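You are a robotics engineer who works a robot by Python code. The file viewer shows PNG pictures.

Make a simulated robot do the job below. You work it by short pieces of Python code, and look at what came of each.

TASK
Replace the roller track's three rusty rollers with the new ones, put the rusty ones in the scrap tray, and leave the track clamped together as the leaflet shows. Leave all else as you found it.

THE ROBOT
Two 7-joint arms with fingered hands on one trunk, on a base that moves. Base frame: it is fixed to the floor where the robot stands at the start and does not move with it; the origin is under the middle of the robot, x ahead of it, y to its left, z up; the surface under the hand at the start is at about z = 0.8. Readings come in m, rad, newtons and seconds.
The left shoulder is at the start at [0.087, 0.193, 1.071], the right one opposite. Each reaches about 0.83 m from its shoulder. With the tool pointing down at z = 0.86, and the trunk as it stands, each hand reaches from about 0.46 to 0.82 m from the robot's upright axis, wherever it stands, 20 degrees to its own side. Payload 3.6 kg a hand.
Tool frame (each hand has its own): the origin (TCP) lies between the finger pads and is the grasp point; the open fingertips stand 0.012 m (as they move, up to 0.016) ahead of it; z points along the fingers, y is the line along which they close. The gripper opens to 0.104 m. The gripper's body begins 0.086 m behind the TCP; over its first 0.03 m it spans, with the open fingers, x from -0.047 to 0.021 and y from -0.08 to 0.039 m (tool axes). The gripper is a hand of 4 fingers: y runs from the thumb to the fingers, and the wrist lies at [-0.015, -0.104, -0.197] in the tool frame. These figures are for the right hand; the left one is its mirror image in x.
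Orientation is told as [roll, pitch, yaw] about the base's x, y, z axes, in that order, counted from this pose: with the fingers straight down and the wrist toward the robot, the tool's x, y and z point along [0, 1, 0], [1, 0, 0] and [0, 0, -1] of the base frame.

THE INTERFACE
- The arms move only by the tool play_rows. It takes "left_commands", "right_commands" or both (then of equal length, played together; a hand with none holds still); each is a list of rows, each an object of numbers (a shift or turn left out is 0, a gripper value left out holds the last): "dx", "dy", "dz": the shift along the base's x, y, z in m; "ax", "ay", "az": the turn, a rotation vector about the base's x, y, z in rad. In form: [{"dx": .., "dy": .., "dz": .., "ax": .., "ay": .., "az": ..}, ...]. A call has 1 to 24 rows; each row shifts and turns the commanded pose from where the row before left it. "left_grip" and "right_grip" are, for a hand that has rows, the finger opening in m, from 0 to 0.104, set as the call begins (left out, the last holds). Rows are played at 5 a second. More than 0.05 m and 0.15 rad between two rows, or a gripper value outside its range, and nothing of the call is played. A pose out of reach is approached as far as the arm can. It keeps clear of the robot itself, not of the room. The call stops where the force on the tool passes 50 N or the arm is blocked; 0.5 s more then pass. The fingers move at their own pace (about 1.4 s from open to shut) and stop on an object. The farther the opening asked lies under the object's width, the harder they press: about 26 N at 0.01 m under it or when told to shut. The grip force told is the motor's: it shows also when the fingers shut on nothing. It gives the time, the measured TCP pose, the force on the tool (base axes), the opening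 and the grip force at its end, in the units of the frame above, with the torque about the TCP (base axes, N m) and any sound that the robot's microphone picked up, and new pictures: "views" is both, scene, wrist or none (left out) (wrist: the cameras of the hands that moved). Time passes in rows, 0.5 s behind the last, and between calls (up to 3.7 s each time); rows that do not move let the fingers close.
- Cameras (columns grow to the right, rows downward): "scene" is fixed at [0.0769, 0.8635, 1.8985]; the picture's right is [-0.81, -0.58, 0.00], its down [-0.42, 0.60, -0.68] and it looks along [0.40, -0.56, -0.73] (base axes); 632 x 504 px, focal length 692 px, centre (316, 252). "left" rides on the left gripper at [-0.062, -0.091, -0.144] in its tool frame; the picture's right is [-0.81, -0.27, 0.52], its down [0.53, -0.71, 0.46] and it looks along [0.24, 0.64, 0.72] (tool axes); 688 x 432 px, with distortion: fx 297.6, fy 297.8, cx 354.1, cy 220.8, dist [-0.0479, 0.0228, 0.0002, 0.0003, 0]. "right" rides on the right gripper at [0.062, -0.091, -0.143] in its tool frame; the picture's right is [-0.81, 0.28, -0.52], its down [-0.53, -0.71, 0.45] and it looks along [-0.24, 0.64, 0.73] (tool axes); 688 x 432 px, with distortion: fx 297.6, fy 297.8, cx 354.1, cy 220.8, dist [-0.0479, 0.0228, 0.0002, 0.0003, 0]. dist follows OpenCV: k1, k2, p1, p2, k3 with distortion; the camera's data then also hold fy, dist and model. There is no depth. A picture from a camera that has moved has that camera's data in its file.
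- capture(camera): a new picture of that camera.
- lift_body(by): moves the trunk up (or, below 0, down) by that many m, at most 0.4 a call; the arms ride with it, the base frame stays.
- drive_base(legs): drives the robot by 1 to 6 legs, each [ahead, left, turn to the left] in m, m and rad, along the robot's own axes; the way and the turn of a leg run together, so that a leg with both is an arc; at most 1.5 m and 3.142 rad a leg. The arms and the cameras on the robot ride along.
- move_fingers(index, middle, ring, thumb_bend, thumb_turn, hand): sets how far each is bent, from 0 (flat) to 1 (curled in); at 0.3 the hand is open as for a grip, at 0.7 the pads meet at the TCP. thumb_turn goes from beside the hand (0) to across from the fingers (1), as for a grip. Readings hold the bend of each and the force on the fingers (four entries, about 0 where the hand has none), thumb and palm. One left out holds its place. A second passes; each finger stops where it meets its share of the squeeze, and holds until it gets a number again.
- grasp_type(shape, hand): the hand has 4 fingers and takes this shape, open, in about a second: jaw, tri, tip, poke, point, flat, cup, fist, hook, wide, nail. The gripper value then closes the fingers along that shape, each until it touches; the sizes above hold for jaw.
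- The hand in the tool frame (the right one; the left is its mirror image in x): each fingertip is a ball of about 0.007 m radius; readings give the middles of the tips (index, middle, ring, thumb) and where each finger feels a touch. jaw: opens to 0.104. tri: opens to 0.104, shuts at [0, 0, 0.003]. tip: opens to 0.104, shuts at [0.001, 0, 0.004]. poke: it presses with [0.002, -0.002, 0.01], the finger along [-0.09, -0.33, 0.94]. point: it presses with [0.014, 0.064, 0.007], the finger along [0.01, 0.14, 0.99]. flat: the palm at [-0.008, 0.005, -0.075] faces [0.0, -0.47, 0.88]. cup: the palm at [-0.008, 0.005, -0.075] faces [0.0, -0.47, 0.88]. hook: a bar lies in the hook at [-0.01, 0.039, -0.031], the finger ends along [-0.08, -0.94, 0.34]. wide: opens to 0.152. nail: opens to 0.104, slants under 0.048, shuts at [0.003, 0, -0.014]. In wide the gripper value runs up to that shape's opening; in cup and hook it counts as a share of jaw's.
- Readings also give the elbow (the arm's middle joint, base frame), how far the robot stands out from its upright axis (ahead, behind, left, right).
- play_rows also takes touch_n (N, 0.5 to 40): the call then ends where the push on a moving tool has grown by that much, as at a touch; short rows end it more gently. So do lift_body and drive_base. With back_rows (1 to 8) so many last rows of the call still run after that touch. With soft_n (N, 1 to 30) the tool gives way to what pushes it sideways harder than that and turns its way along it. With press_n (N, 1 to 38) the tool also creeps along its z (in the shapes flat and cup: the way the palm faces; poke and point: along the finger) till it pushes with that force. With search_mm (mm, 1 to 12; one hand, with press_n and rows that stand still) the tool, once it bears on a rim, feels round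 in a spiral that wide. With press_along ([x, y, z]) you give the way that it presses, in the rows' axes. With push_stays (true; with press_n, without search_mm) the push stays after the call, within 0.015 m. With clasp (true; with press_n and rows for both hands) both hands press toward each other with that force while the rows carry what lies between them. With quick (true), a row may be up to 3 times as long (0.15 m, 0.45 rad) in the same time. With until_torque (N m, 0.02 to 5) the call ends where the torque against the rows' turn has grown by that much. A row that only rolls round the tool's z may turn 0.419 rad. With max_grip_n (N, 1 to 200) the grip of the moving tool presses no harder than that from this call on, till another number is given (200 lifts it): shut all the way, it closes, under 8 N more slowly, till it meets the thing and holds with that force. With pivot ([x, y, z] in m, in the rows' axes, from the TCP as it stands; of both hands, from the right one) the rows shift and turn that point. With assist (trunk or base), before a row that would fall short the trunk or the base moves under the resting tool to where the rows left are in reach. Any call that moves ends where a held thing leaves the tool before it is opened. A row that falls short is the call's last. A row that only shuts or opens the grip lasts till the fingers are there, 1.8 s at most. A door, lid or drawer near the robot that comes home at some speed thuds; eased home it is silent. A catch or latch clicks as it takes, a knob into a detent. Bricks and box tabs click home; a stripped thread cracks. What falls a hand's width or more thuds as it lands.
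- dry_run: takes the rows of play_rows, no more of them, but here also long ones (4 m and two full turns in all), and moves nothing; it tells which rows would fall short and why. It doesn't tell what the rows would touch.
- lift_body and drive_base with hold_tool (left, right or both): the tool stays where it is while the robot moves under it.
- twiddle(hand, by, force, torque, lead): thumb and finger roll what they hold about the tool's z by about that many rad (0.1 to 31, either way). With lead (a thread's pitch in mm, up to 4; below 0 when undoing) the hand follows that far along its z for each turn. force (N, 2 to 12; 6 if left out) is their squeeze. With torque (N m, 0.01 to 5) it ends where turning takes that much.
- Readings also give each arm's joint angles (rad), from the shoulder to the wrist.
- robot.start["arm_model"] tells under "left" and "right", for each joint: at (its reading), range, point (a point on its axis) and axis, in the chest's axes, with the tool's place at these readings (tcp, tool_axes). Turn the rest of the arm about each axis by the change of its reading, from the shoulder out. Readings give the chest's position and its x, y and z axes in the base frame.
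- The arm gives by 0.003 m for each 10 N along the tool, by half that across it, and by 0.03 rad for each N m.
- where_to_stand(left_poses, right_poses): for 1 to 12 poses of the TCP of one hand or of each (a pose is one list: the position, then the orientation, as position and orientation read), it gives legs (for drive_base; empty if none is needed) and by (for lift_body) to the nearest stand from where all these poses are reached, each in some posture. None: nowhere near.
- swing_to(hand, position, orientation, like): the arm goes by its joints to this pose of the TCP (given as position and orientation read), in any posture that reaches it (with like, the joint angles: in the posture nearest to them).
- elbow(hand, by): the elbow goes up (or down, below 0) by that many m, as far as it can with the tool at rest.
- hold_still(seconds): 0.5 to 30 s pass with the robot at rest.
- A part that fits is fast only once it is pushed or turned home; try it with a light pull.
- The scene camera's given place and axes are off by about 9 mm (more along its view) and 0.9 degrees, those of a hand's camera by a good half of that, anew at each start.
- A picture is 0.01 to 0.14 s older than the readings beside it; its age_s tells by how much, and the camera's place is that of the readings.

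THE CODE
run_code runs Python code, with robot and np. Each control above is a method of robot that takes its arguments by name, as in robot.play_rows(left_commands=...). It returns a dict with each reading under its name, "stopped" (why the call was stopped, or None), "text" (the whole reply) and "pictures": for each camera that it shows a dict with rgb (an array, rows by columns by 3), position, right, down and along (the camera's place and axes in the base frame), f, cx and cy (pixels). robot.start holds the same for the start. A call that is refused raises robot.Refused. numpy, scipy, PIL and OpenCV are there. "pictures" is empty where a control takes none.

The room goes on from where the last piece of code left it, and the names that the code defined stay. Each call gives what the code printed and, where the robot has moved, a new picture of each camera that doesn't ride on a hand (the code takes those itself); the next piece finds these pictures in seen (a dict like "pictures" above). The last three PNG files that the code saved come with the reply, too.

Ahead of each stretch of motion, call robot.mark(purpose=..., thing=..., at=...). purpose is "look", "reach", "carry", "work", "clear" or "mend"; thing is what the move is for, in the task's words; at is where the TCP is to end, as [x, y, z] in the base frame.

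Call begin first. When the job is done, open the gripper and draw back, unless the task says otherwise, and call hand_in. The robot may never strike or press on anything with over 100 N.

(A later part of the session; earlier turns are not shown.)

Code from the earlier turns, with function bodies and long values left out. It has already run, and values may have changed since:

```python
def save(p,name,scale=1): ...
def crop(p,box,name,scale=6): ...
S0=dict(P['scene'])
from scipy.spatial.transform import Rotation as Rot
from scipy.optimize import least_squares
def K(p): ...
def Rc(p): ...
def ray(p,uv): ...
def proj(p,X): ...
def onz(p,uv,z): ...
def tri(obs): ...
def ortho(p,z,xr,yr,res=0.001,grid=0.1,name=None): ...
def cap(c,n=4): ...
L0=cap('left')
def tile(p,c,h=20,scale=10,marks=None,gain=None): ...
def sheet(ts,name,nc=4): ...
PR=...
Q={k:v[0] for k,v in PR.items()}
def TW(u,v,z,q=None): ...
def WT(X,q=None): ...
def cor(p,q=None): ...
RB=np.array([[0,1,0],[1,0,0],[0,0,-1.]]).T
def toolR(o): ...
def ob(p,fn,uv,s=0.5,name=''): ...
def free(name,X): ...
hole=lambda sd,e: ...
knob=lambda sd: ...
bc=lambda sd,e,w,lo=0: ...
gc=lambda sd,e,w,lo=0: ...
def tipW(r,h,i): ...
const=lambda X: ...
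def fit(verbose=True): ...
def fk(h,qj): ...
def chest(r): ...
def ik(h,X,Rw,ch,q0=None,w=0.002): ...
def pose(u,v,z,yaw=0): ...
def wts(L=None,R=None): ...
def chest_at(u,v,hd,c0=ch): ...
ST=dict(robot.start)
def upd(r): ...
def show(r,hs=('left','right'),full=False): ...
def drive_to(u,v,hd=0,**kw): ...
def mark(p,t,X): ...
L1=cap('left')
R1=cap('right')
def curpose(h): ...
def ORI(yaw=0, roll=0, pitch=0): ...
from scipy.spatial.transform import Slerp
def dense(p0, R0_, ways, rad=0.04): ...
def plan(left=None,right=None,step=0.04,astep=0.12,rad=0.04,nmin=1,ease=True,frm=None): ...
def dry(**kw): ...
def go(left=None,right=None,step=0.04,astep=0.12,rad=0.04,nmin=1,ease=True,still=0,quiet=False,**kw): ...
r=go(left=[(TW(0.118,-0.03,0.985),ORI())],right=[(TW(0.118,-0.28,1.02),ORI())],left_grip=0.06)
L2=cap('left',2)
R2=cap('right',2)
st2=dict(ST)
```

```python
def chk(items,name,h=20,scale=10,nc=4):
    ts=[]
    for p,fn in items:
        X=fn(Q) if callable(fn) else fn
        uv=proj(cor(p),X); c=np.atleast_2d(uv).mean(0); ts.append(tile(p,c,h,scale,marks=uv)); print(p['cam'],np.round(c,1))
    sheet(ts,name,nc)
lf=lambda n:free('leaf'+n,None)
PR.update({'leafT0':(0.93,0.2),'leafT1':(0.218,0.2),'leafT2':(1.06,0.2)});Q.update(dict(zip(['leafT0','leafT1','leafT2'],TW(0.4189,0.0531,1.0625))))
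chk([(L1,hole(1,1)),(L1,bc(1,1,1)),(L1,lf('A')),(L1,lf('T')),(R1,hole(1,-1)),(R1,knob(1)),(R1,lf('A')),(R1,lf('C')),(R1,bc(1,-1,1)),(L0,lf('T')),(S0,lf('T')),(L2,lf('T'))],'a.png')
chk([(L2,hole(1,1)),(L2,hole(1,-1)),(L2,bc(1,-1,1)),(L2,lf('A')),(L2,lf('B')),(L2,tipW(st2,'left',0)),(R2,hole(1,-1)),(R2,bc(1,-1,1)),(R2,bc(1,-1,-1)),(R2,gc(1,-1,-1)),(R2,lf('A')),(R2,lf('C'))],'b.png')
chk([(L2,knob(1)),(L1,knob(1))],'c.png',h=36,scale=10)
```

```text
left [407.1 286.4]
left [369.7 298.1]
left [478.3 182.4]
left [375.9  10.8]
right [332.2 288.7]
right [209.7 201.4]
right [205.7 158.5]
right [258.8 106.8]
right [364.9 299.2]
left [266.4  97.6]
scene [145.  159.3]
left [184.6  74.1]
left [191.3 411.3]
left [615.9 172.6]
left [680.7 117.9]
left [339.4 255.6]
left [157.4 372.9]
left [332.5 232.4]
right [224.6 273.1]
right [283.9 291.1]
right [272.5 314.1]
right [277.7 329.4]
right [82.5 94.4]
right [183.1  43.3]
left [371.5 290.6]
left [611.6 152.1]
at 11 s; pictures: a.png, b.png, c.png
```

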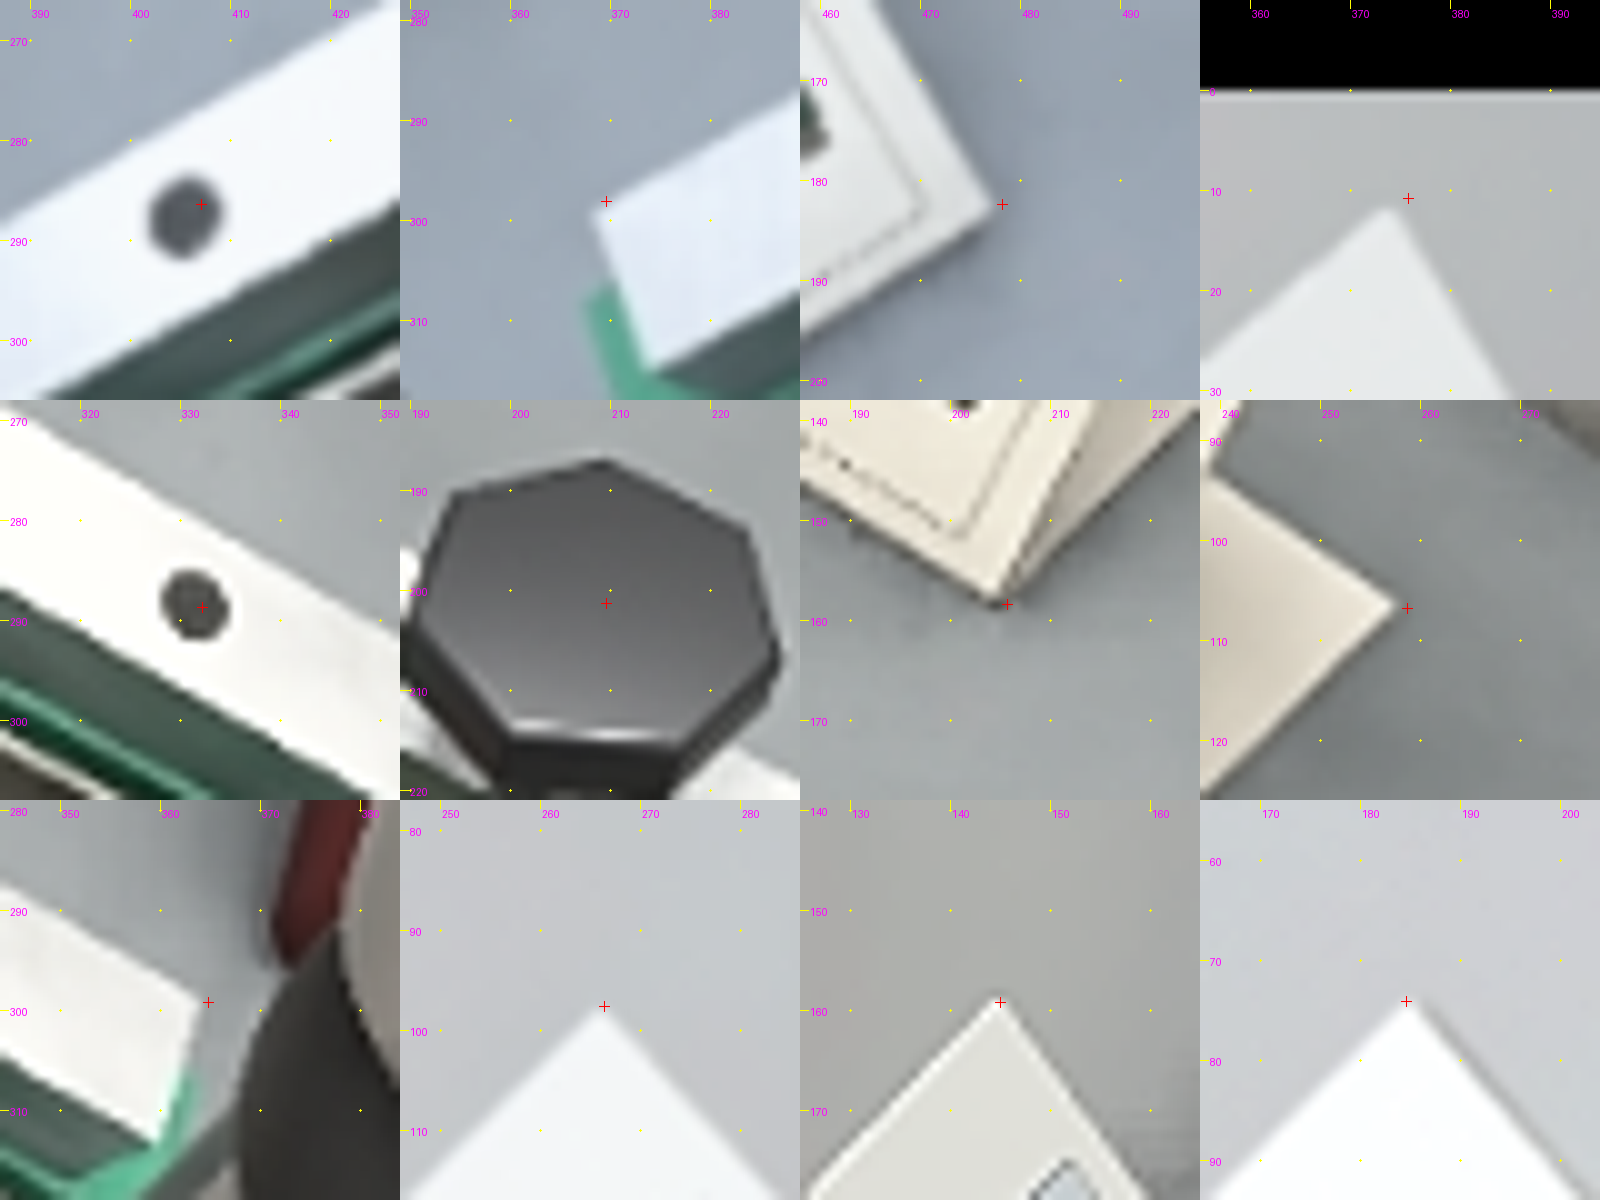

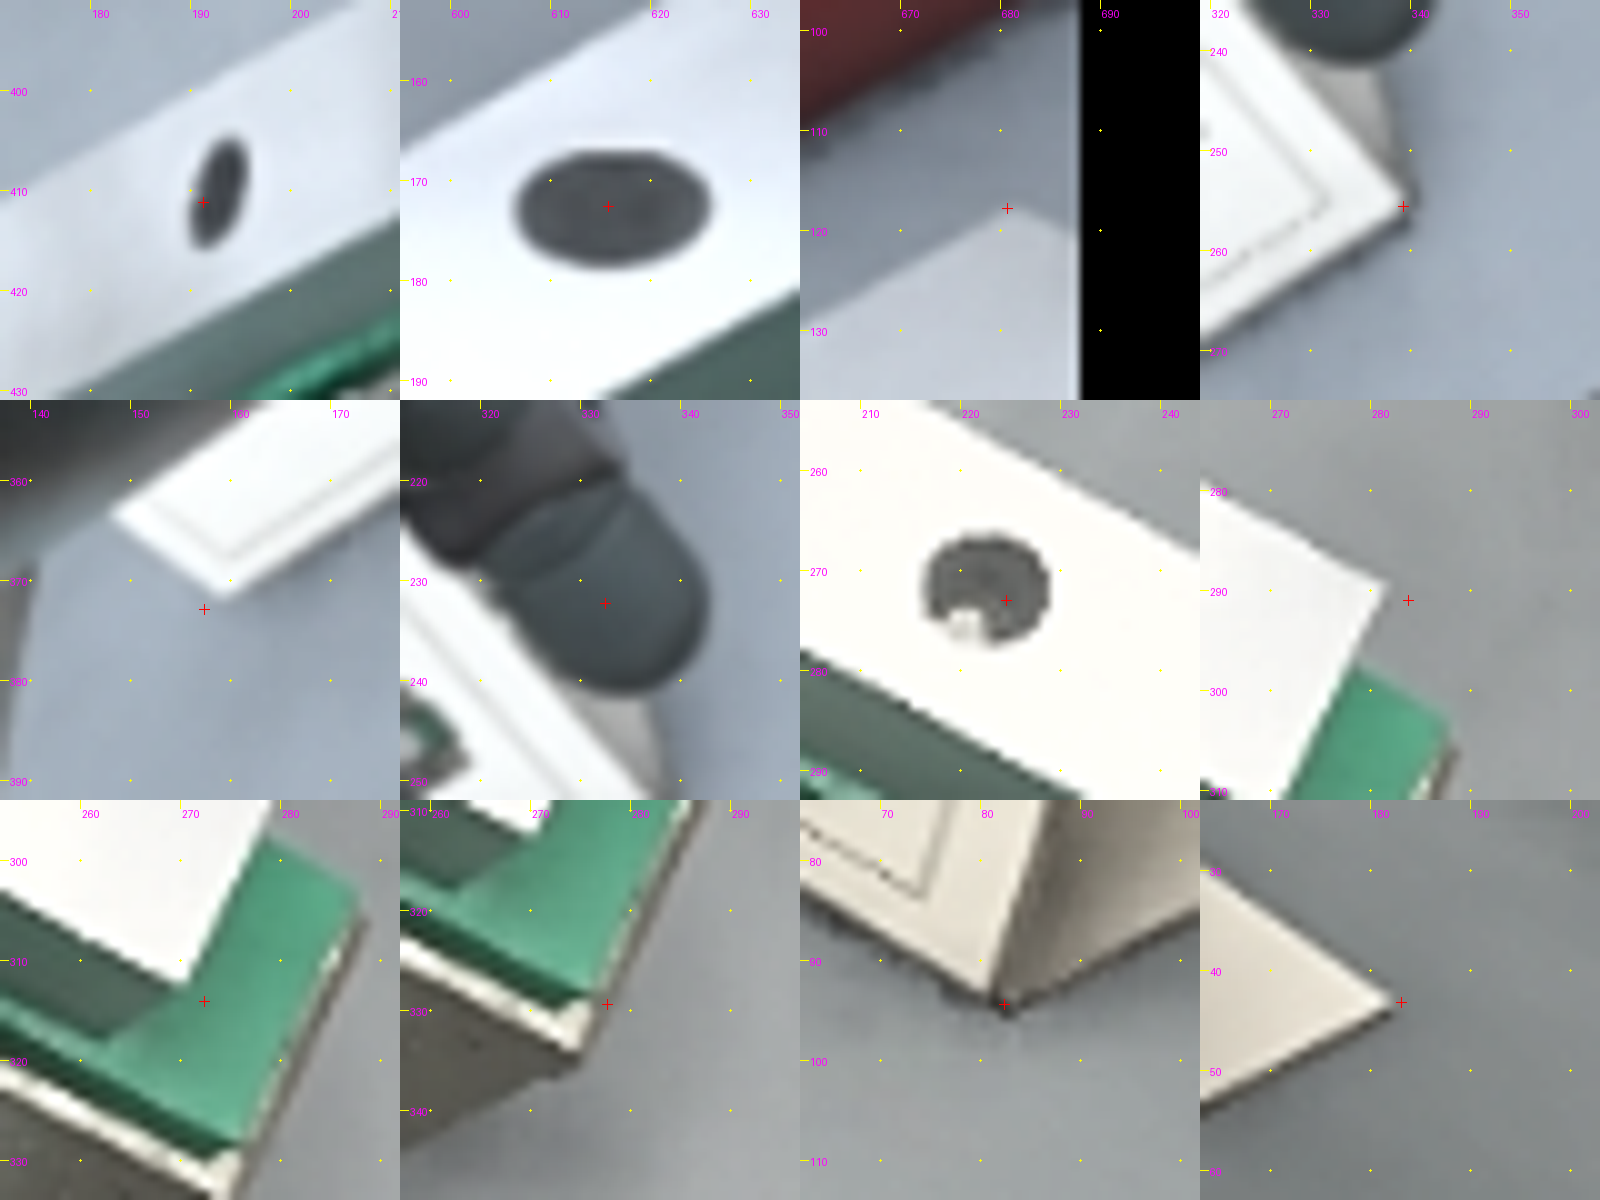

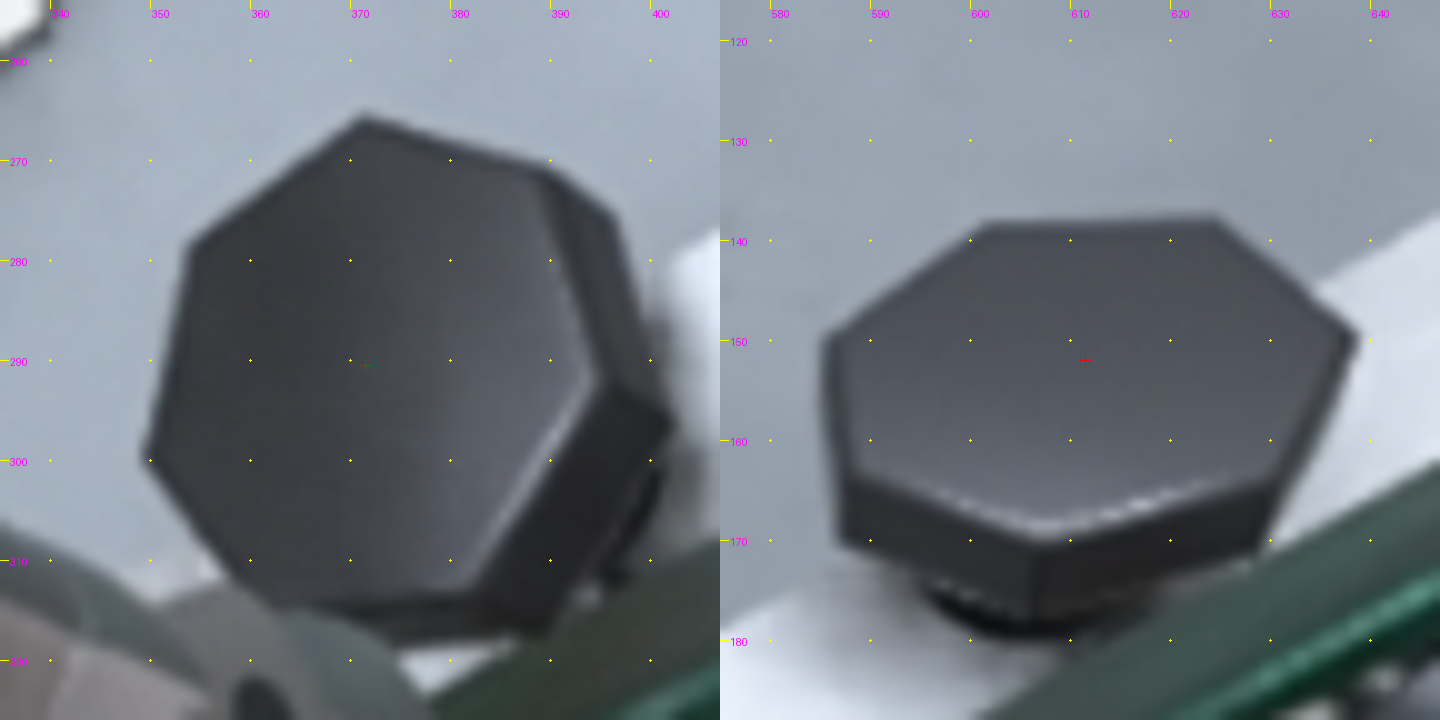

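```python
for p,fn,uv in [(L1,hole(1,1),(405.4,287.7)),(L1,bc(1,1,1),(368,299)),(L1,bc(1,1,-1),(373.6,315.6)),(L1,lf('A'),(477.3,183.2)),(L1,lf('T'),(373.9,11.5)),
 (R1,hole(1,-1),(331.4,288.5)),(R1,knob(1),(208.5,201.2)),(R1,lf('A'),(204.3,157.5)),(R1,lf('C'),(257.8,106.4)),(R1,bc(1,-1,1),(363.8,298.8)),(R1,bc(1,-1,-1),(359.8,313.6)),(L0,lf('T'),(266.2,97.8)),(S0,lf('T'),(144.8,158.8)),(L2,lf('T'),(184.8,74)),
 (L2,hole(1,1),(192.9,410.3)),(L2,hole(1,-1),(616.2,172.8)),(L2,bc(1,-1,1),(681.7,117.7)),(L2,lf('A'),(340,255.5)),(L2,lf('B'),(159.3,372)),
 (R2,hole(1,-1),(222.6,271.8)),(R2,bc(1,-1,1),(281.7,289.3)),(R2,bc(1,-1,-1),(270.6,312.6)),(R2,bc(1,-1,-1,1),(262.5,318.2)),(R2,gc(1,-1,-1),(275.8,328.5)),(R2,gc(1,-1,1),(288,303)),(R2,gc(1,-1,-1,1),(273,330.4)),(R2,lf('A'),(80.8,93.4)),(R2,lf('C'),(182,43.2))]:
    ob(p,fn,uv,0.6)
ob(L2,const(tipW(st2,'left',0)),(333.6,232.3),1.5,'tip')
# heptagon vertices of the far knob's top
PR.update(kr=(0.02,0.005),ka=(0.0,1.0),kh=(0.01,0.01));Q.update(kr=0.02,kh=0.01)
V2=[(371.5,265.7),(389.5,270.8),(395,292),(382.3,312.8),None,(349.2,299.7),(353.8,278.3)]
a=[WT(onz(cor(L2),v,Q['zk']))-[Q['W'],Q['vk'],0] for v in V2 if v]; print([(round(np.hypot(x[0],x[1]),4),round(np.arctan2(x[1],x[0]),3)) for x in a])
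Q['ka']=np.arctan2(a[0][1],a[0][0]);PR['ka']=(Q['ka'],1)
kv=lambda i,lo=0:(lambda q:TW(q['W']+q['kr']*np.cos(q['ka']-i*2*np.pi/7),q['vk']+q['kr']*np.sin(q['ka']-i*2*np.pi/7),q['zk']-lo*q['kh'],q))
for i,v in enumerate(V2):
    if v: ob(L2,kv(i),v,0.9,'kv')
ob(L2,kv(2,1),(402,296.5),0.9,'kv');ob(L2,kv(3,1),(389.3,317.5),0.9,'kv');ob(L2,kv(1,1),(396.3,275.3),0.9,'kv')
ob(L1,knob(1),(611,152.3),0.7)
fit()
```

```text
[(np.float64(0.0193), np.float64(-0.366)), (np.float64(0.0194), np.float64(-1.231)), (np.float64(0.0187), np.float64(-2.132)), (np.float64(0.0187), np.float64(-3.048)), (np.float64(0.0194), np.float64(1.428)), (np.float64(0.0195), np.float64(0.548))]
x0=0.5255(0.8) y0=0.0944(0.7) th=0.1756(1.4) W=0.1192(0.2) zb=0.9119(1.2) bw=0.0110(0.2) bh=0.0245(0.5) bl=0.2627(0.4) vh=0.2123(0.3) vk=-0.0299(0.3) zk=0.9441(1.1) gl=0.2775(0.5) gw=0.0130(0.2) gh=0.0095(1.3) zt=0.8000(10.0) scene_t0=0.0027(3.1) scene_r0=-0.0041(2.8) scene_t1=0.0005(3.6) scene_r1=-0.0014(2.4) scene_t2=-0.0134(2.4) scene_r2=0.0070(1.7) left_t0=0.0042(0.9) left_r0=-0.0034(1.8) left_t1=0.0017(0.8) left_r1=0.0030(1.5) left_t2=-0.0090(1.2) left_r2=0.0021(1.2) right_t0=0.0016(1.0) right_r0=-0.0012(1.9) right_t1=0.0032(1.0) right_r1=-0.0130(1.9) right_t2=-0.0000(1.2) right_r2=-0.0016(1.8) leafA0=0.7824(1.1) leafA1=0.1932(0.9) leafA2=0.8009(1.6) leafB0=0.7063(1.3) leafB1=0.6100(1.6) leafB2=0.7985(1.9) leafC0=0.9688(2.9) leafC1=0.2268(2.1) leafC2=0.8014(2.8) boltNR0=0.4270(1.2) boltNR1=-0.1794(1.4) boltNR2=0.8035(3.3) leafT0=0.9329(1.5) leafT1=0.2217(1.0) leafT2=1.0616(1.4) kr=0.0194(0.3) ka=-0.3574(12.7) kh=0.0113(1.0)
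right tip [373.3 204.8] [-4.0545 -1.1609]
left  [681.7 117.7] [-1.5513  0.6107]
left  [340.  255.5] [-1.1606  0.2668]
at 11 s; pictures: none, as the robot has not moved
```

```python
KF=TW(Q['W'],Q['vk'],0.942)
mark('reach','far clamp knob',KF)
r=go(left=[(KF,ORI())],step=0.02,left_grip=0.052)
L3=cap('left',1)
mark('work','far clamp knob',KF+[0,0,0.002])
r=upd(robot.twiddle(hand='left',by=-6.3,force=8,torque=1.5,lead=-1.5)); show(r,['left']); print(r['left_fingertips'])
L4=cap('left',1)
sheet([tile(L3,(355,265),80,5),tile(L4,(355,265),80,5)],'a.png')
```

```text
t 12.1 stopped: None
  left uvz [ 0.1183 -0.0296  0.9436] ori [-0.001  -0.001  -0.0006] F [0.4, -1.1, 0.4] T [-0.02, -0.05, 0.03] w 0.0519 gf 0.0 ff [0.1, 0.0, 0.1, 0.0, 0.0, 0.0]
  | left joints allow a turn about the tool's z of: [1.745, -1.047]
t 71.2 stopped: None
  left uvz [ 0.1192 -0.0306  0.9455] ori [-0.006   0.005  -0.0686] F [-0.2, 0.0, 0.3] T [-0.03, -0.02, 0.0] w 0.0437 gf 0.1 ff [0.0, 0.0, 0.0, 0.0, 0.0, 0.1]
  | fingers rolled: -6.301
  | strokes: 6
[[-0.0003, 0.0287, 0.0043], [0.0082, -0.0047, -0.0481], [0.0255, -0.0072, -0.0553], [0.0001, -0.0309, 0.0039]]
at 71 s; pictures: scene, a.png
```

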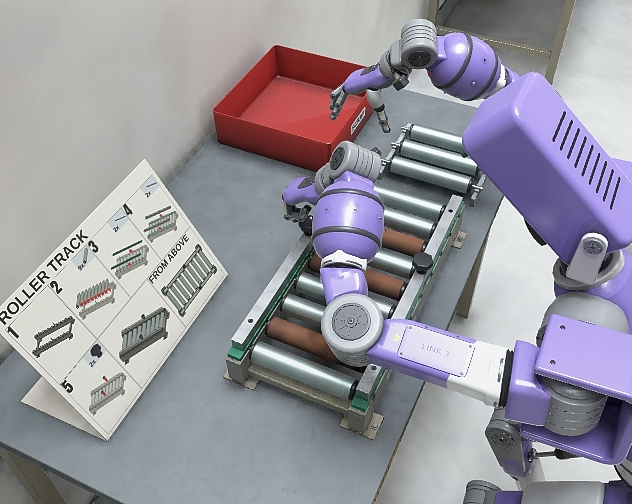

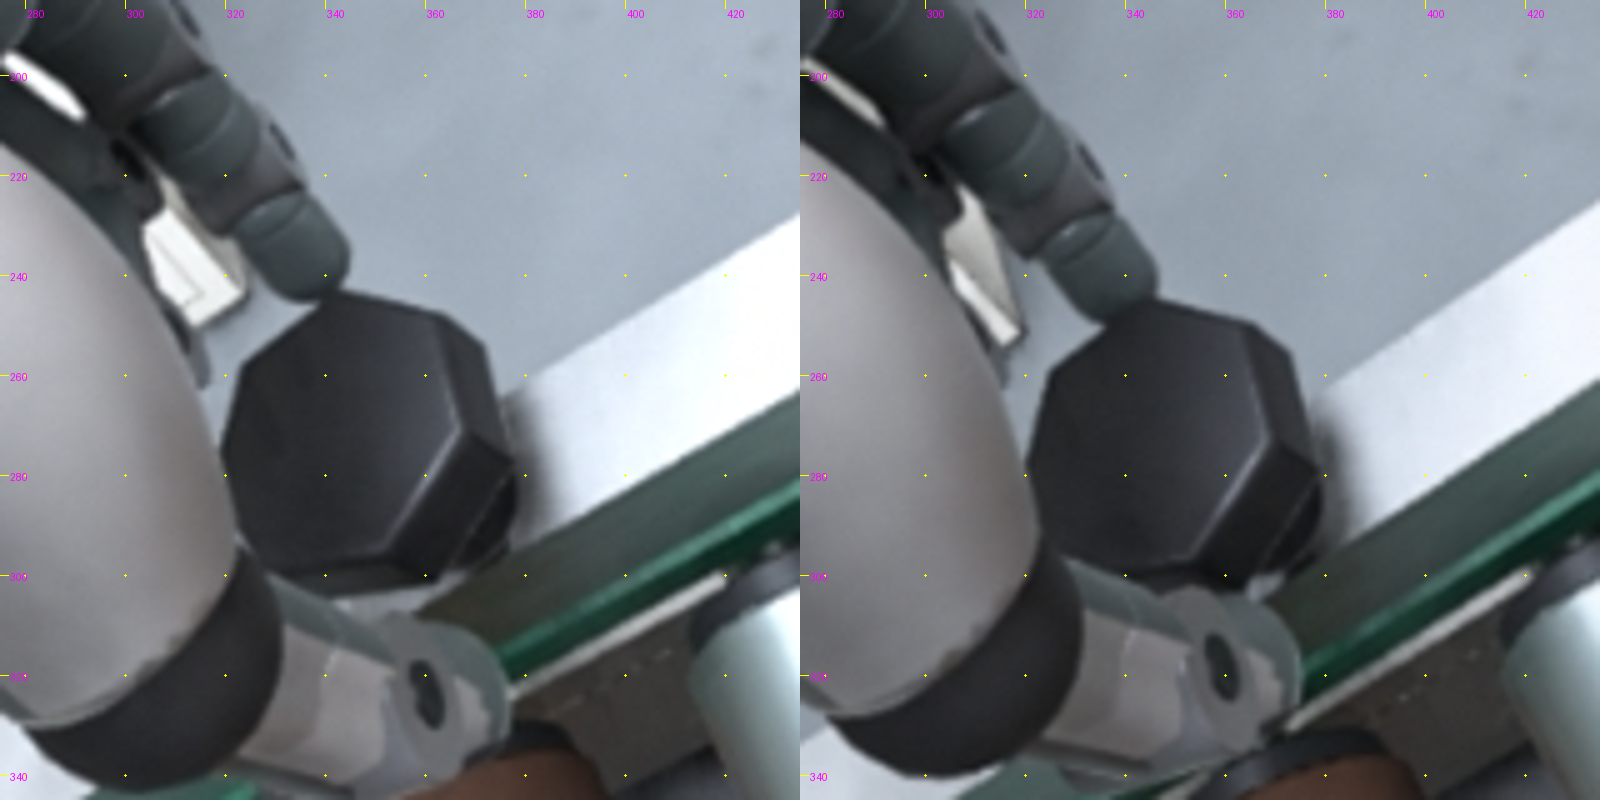

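```python
def knobfit(p,V,u=None,v=None,z=None,a0=None):
    # V: list of (index,lo,uv); any of u,v,z given is fixed
    pc=cor(p); fx=[u,v,z]; c0=WT(onz(pc,np.mean([w[2] for w in V],0),z or 0.945))
    def un(x):
        c=[fx[i] if fx[i] is not None else x[i] for i in range(3)]; return c
    def res(x):
        c=un(x); r=[]
        for i,lo,uv in V:
            a=x[3]-i*2*np.pi/7; r+=list(proj(pc,TW(c[0]+Q['kr']*np.cos(a),c[1]+Q['kr']*np.sin(a),c[2]-lo*Q['kh']))-uv)
        return np.r_[r,1e-3*(x[:3]-c0)]
    s=least_squares(res,np.r_[c0,Q['ka'] if a0 is None else a0],x_scale=[.01,.01,.01,1]); return np.array(un(s.x)),s.x[3],np.abs(s.fun).max()
V3=[(0,0,(342,242.6)),(1,0,(363,247.6)),(2,0,(367,271.4)),(3,0,(352,295)),(6,0,(323.2,258.4)),(1,1,(372,254)),(2,1,(378,277.6))]
V4=[(0,0,(344.5,244)),(1,0,(365,249.2)),(2,0,(369,273)),(3,0,(353.5,296.6)),(6,0,(324.6,259.6)),(1,1,(373,255.4)),(2,1,(378.8,279))]
print(knobfit(L3,V3,Q['W'],Q['vk']));print(knobfit(L4,V4,Q['W'],Q['vk']))
print(r['text'])
R4=cap('right',1);S4=cap('scene',2)
sheet([tile(S0,(308,226),20,20),tile(S4,(308,226),20,20),tile(R2,(20,115),20,20),tile(R4,(20,115),20,20)],'a.png',2)
```

```text
(array([ 0.1192, -0.0299,  0.9484]), np.float64(-0.37270510198332496), np.float64(3.434770905405628))
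(array([ 0.1192, -0.0299,  0.9472]), np.float64(-0.44099084311191267), np.float64(2.8963694010174095))
clock: 71.2
left_position: [0.6482, 0.0851, 0.9455]
left_orientation: [-0.006, 0.005, 0.107]
left_force: [-0.2, 0.0, 0.3]
left_mean force: [-0.02, 0.1, -0.22]
left_wrist_torque: [-0.03, -0.02, 0.0]
left_gripper_width: 0.0437
left_grip_force: 0.1
left_shape: tip
left_bend: [0.53, 0.93, 0.95, 0.52, 1.0]
left_finger forces: [0.0, 0.0, 0.0, 0.0, 0.0, 0.1]
left_fingertips: [[-0.0003, 0.0287, 0.0043], [0.0082, -0.0047, -0.0481], [0.0255, -0.0072, -0.0553], [0.0001, -0.0309, 0.0039]]
left_joint angles: [2.084, 0.145, -1.189, 1.445, 0.841, -1.637, 1.068]
left_elbow: [0.3902, 0.3197, 1.0467]
right_position: [0.69, -0.1613, 1.0212]
right_orientation: [0.001, -0.001, 0.173]
right_force: [-0.9, -0.1, 0.1]
right_mean force: [-0.14, 0.04, -0.07]
right_wrist_torque: [-0.02, 0.02, 0.05]
right_gripper_width: 0.1036
right_grip_force: 0.0
right_shape: jaw
right_bend: [0.3, 0.3, 0.3, 0.3, 0.97]
right_finger forces: [0.0, 0.0, 0.1, 0.1, 0.0, 0.2]
right_fingertips: [[0.0057, 0.0581, 0.0024], [-0.011, 0.0588, 0.0048], [-0.0288, 0.0592, -0.0008], [0.0003, -0.0589, 0.0014]]
right_joint angles: [2.115, 0.974, -0.977, 1.569, -1.944, 1.55, -2.658]
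right_elbow: [0.3863, -0.3394, 1.0717]
trunk travel left (down, up): [-0.294, 0.242]
robot x, y, heading: [0.0338, 0.0395, 0.177]
stands out: [0.687, 0.285, 0.28, 0.511]
chest position: [0.1031, 0.0516, 1.076]
chest axes: [[0.8114, 0.142, -0.5669], [-0.1724, 0.985, 0.0], [0.5584, 0.0977, 0.8238]]
fingers rolled: -6.301
strokes: 6
at 71 s; pictures: a.png
```

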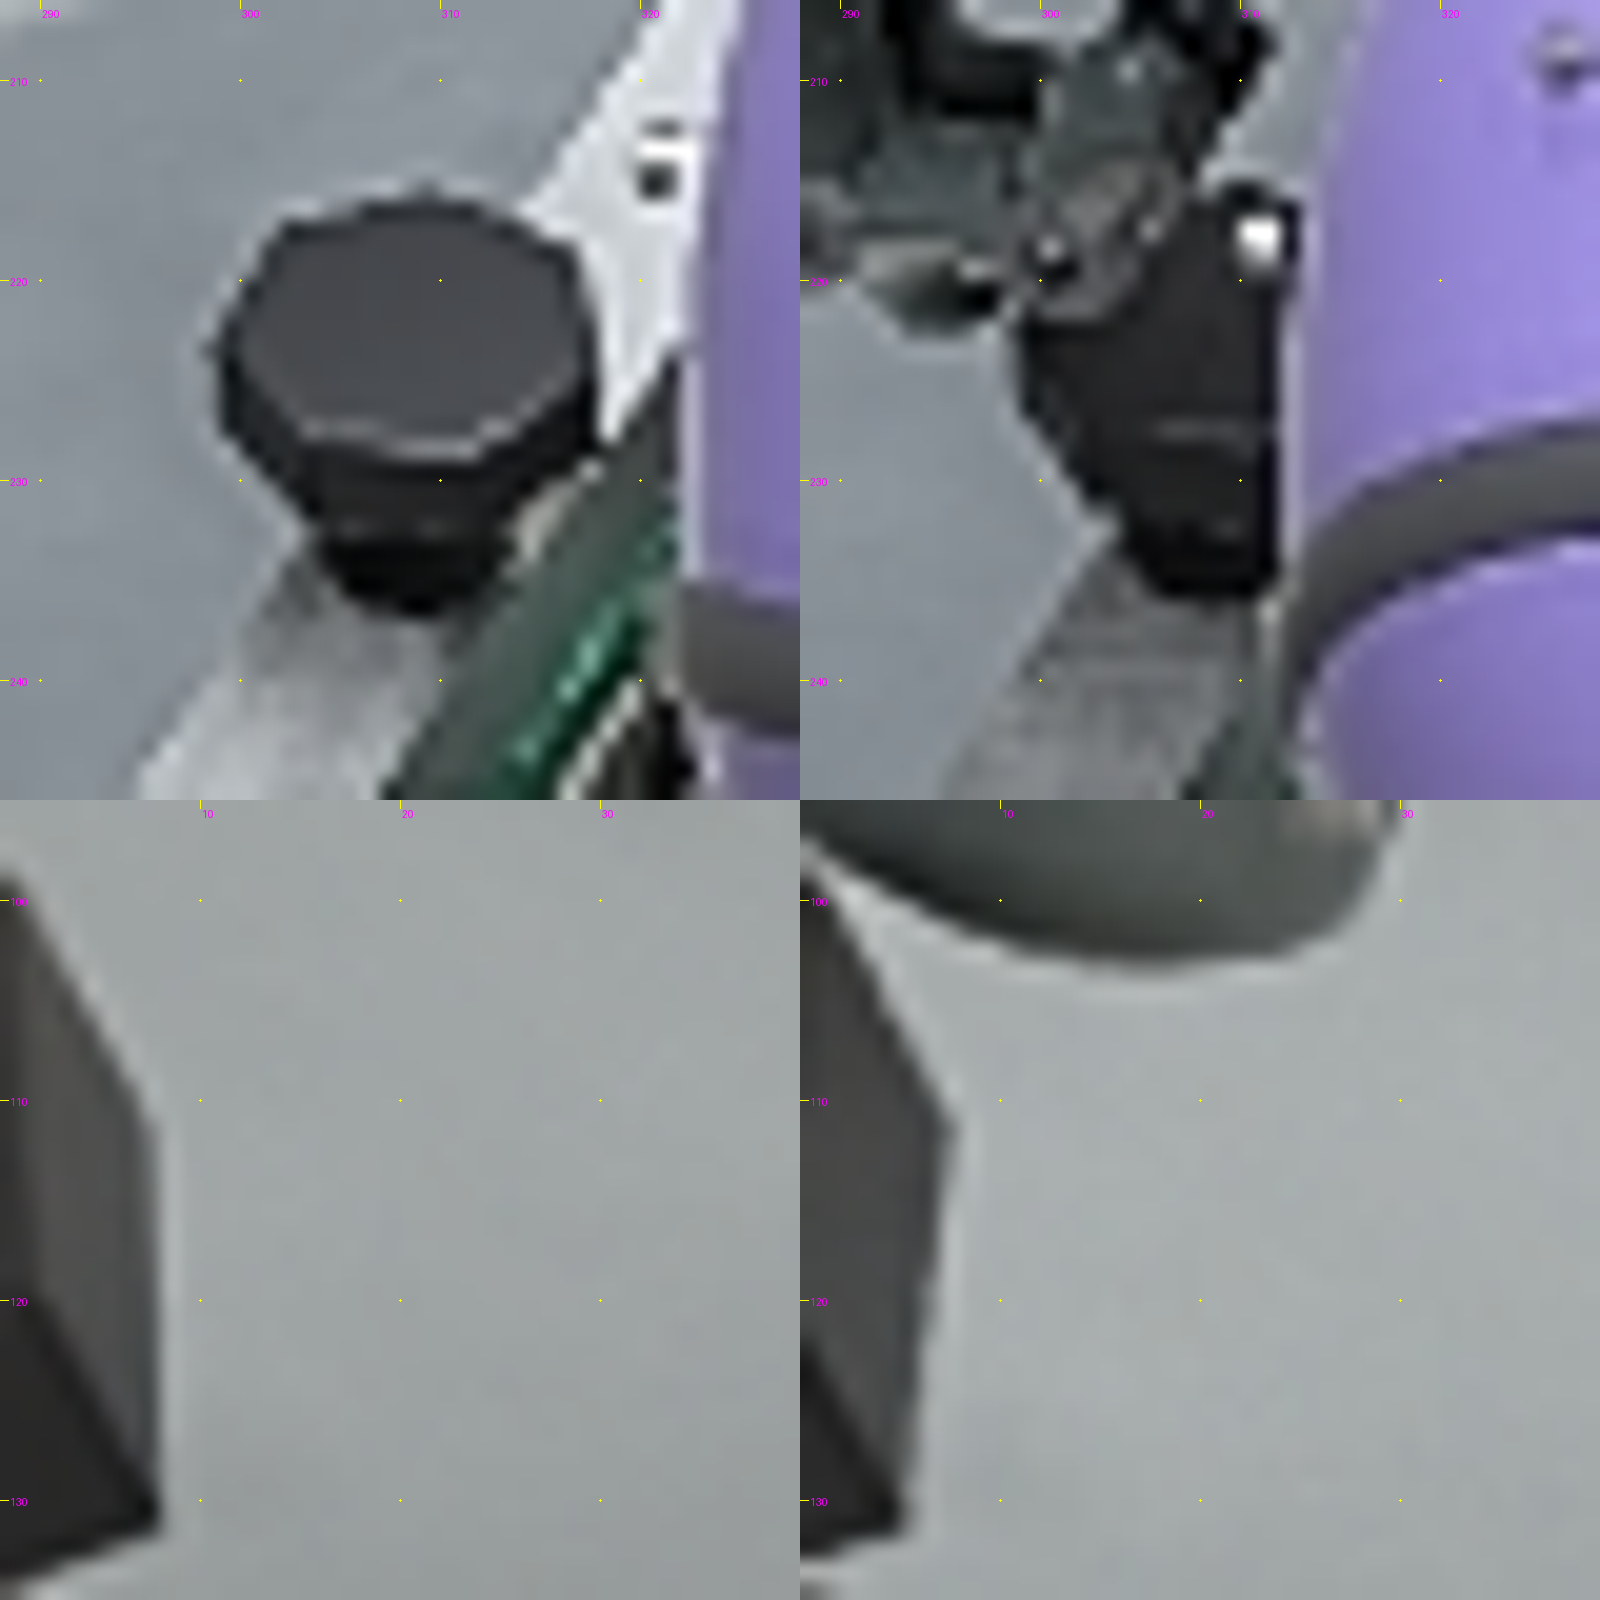

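```python
L5=cap('left',2)
print(L3['position'],L4['position'],L5['position'])
save(L5,'a.png',2)
for dz,da in [(0,0),(0.00125,0),(0,-0.068),(0.00125,-0.068),(0.0025,-0.068)]:
    q=dict(Q);q['zk']+=dz;q['ka']+=da
    print(dz,da,[np.round(proj(cor(R2),kv(i,lo)(q)),1) for i,lo in [(1,0),(2,0),(1,1),(2,1)]])
chk([(L3,hole(1,-1)),(L5,hole(1,-1)),(L3,hole(1,1)),(L5,hole(1,1)),(L3,lf('T')),(L5,lf('T')),(R2,hole(1,-1)),(R4,hole(1,-1))],'b.png')
chk([(L3,np.array([kv(i)(Q) for i in range(7)])),(L5,np.array([kv(i)(Q) for i in range(7)]))],'c.png',h=40)
```

```text
[0.5695 0.0096 1.0882] [0.5646 0.0147 1.0911] [0.5646 0.0147 1.0911]
0 0 [array([  0.2, 118.9]), array([-37.3, 129.8]), array([  7.3, 131.3]), array([-27.4, 142.6])]
0.00125 0 [array([ -0.7, 117.5]), array([-38.4, 128.3]), array([  6.6, 130. ]), array([-28.4, 141.2])]
0 -0.068 [array([ -1.4, 120.3]), array([-41.3, 129.8]), array([  5.8, 132.6]), array([-31.1, 142.7])]
0.00125 -0.068 [array([ -2.3, 118.8]), array([-42.5, 128.3]), array([  5.1, 131.3]), array([-32.2, 141.4])]
0.0025 -0.068 [array([ -3.2, 117.3]), array([-43.8, 126.8]), array([  4.3, 130. ]), array([-33.2, 140. ])]
left [632.1 130.7]
left [610.  124.9]
left [155.1 410.3]
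left [153.2 429.5]
left [153.6  42.9]
left [141.5  57.7]
right [223.3 272.1]
right [223.8 272.2]
left [346.7 271.3]
left [347.1 272.4]
at 71 s; pictures: a.png, b.png, c.png
```

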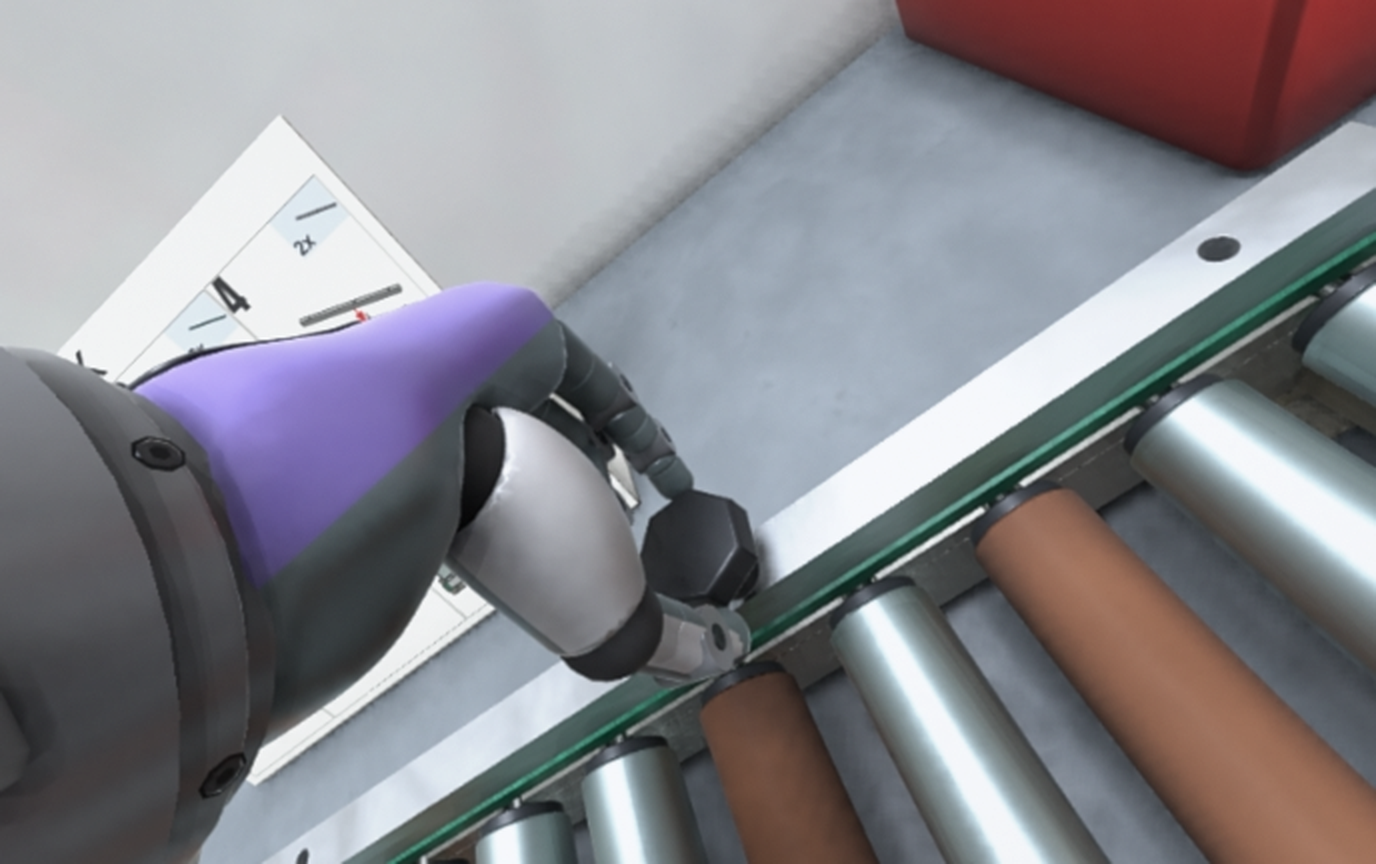

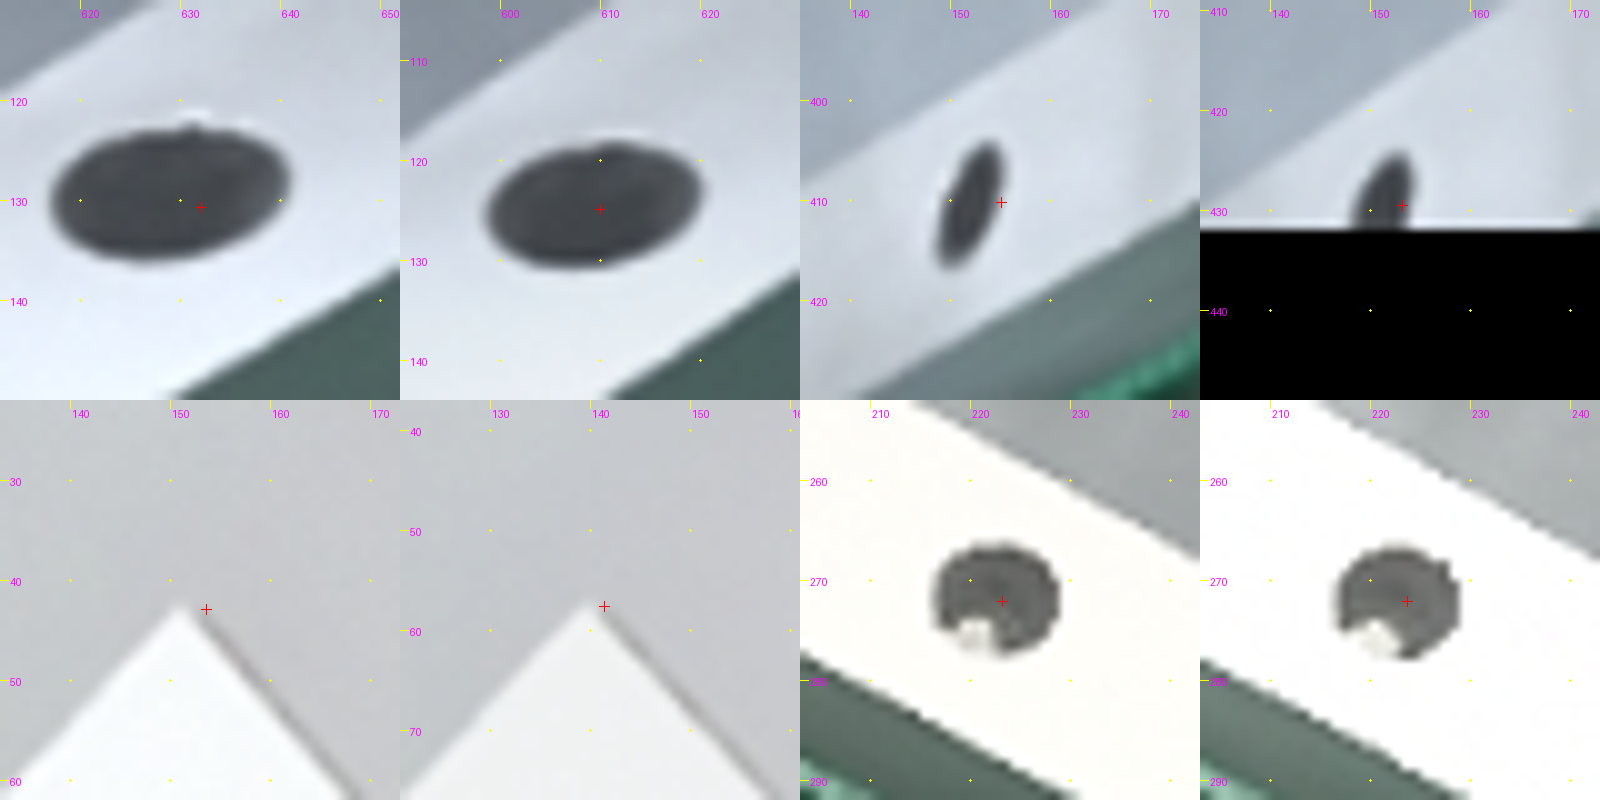

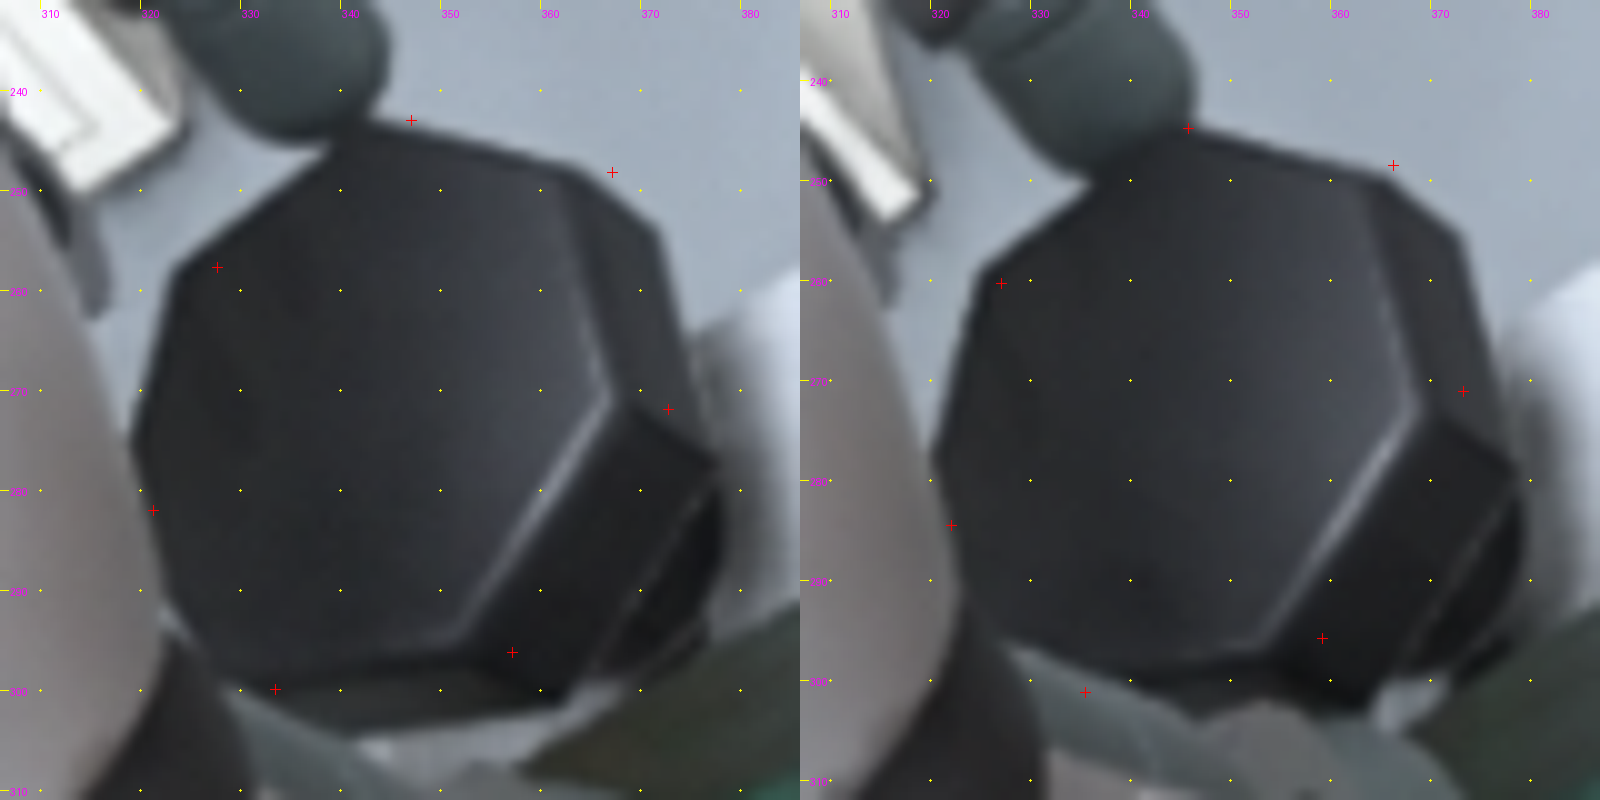

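```python
mark('work','far clamp knob',TW(Q['W'],Q['vk'],0.952))
r=upd(robot.twiddle(hand='left',by=-31,force=6,lead=-1.25)); show(r,['left']); print(r['left_fingertips'])
L6=cap('left',2);R6=cap('right',1)
sheet([tile(L5,(355,275),80,5),tile(L6,(355,275),80,5),tile(R4,(40,100),80,5),tile(R6,(40,100),80,5)],'a.png',2)
```

```text
t 139.8 stopped: None
  left uvz [ 0.1182 -0.0292  0.951 ] ori [-0.007   0.015   0.7804] F [0.1, 0.0, 0.0] T [0.01, -0.05, 0.0] w 0.0428 gf 0.0 ff [0.0, 0.0, 0.1, 0.0, 0.1, 0.0]
  | fingers rolled: -9.25
  | strokes: 7
[[-0.0003, 0.0287, 0.0043], [0.0088, -0.0038, -0.0476], [0.0244, -0.0073, -0.0563], [-0.0001, -0.0298, 0.0028]]
at 140 s; pictures: scene, a.png
```

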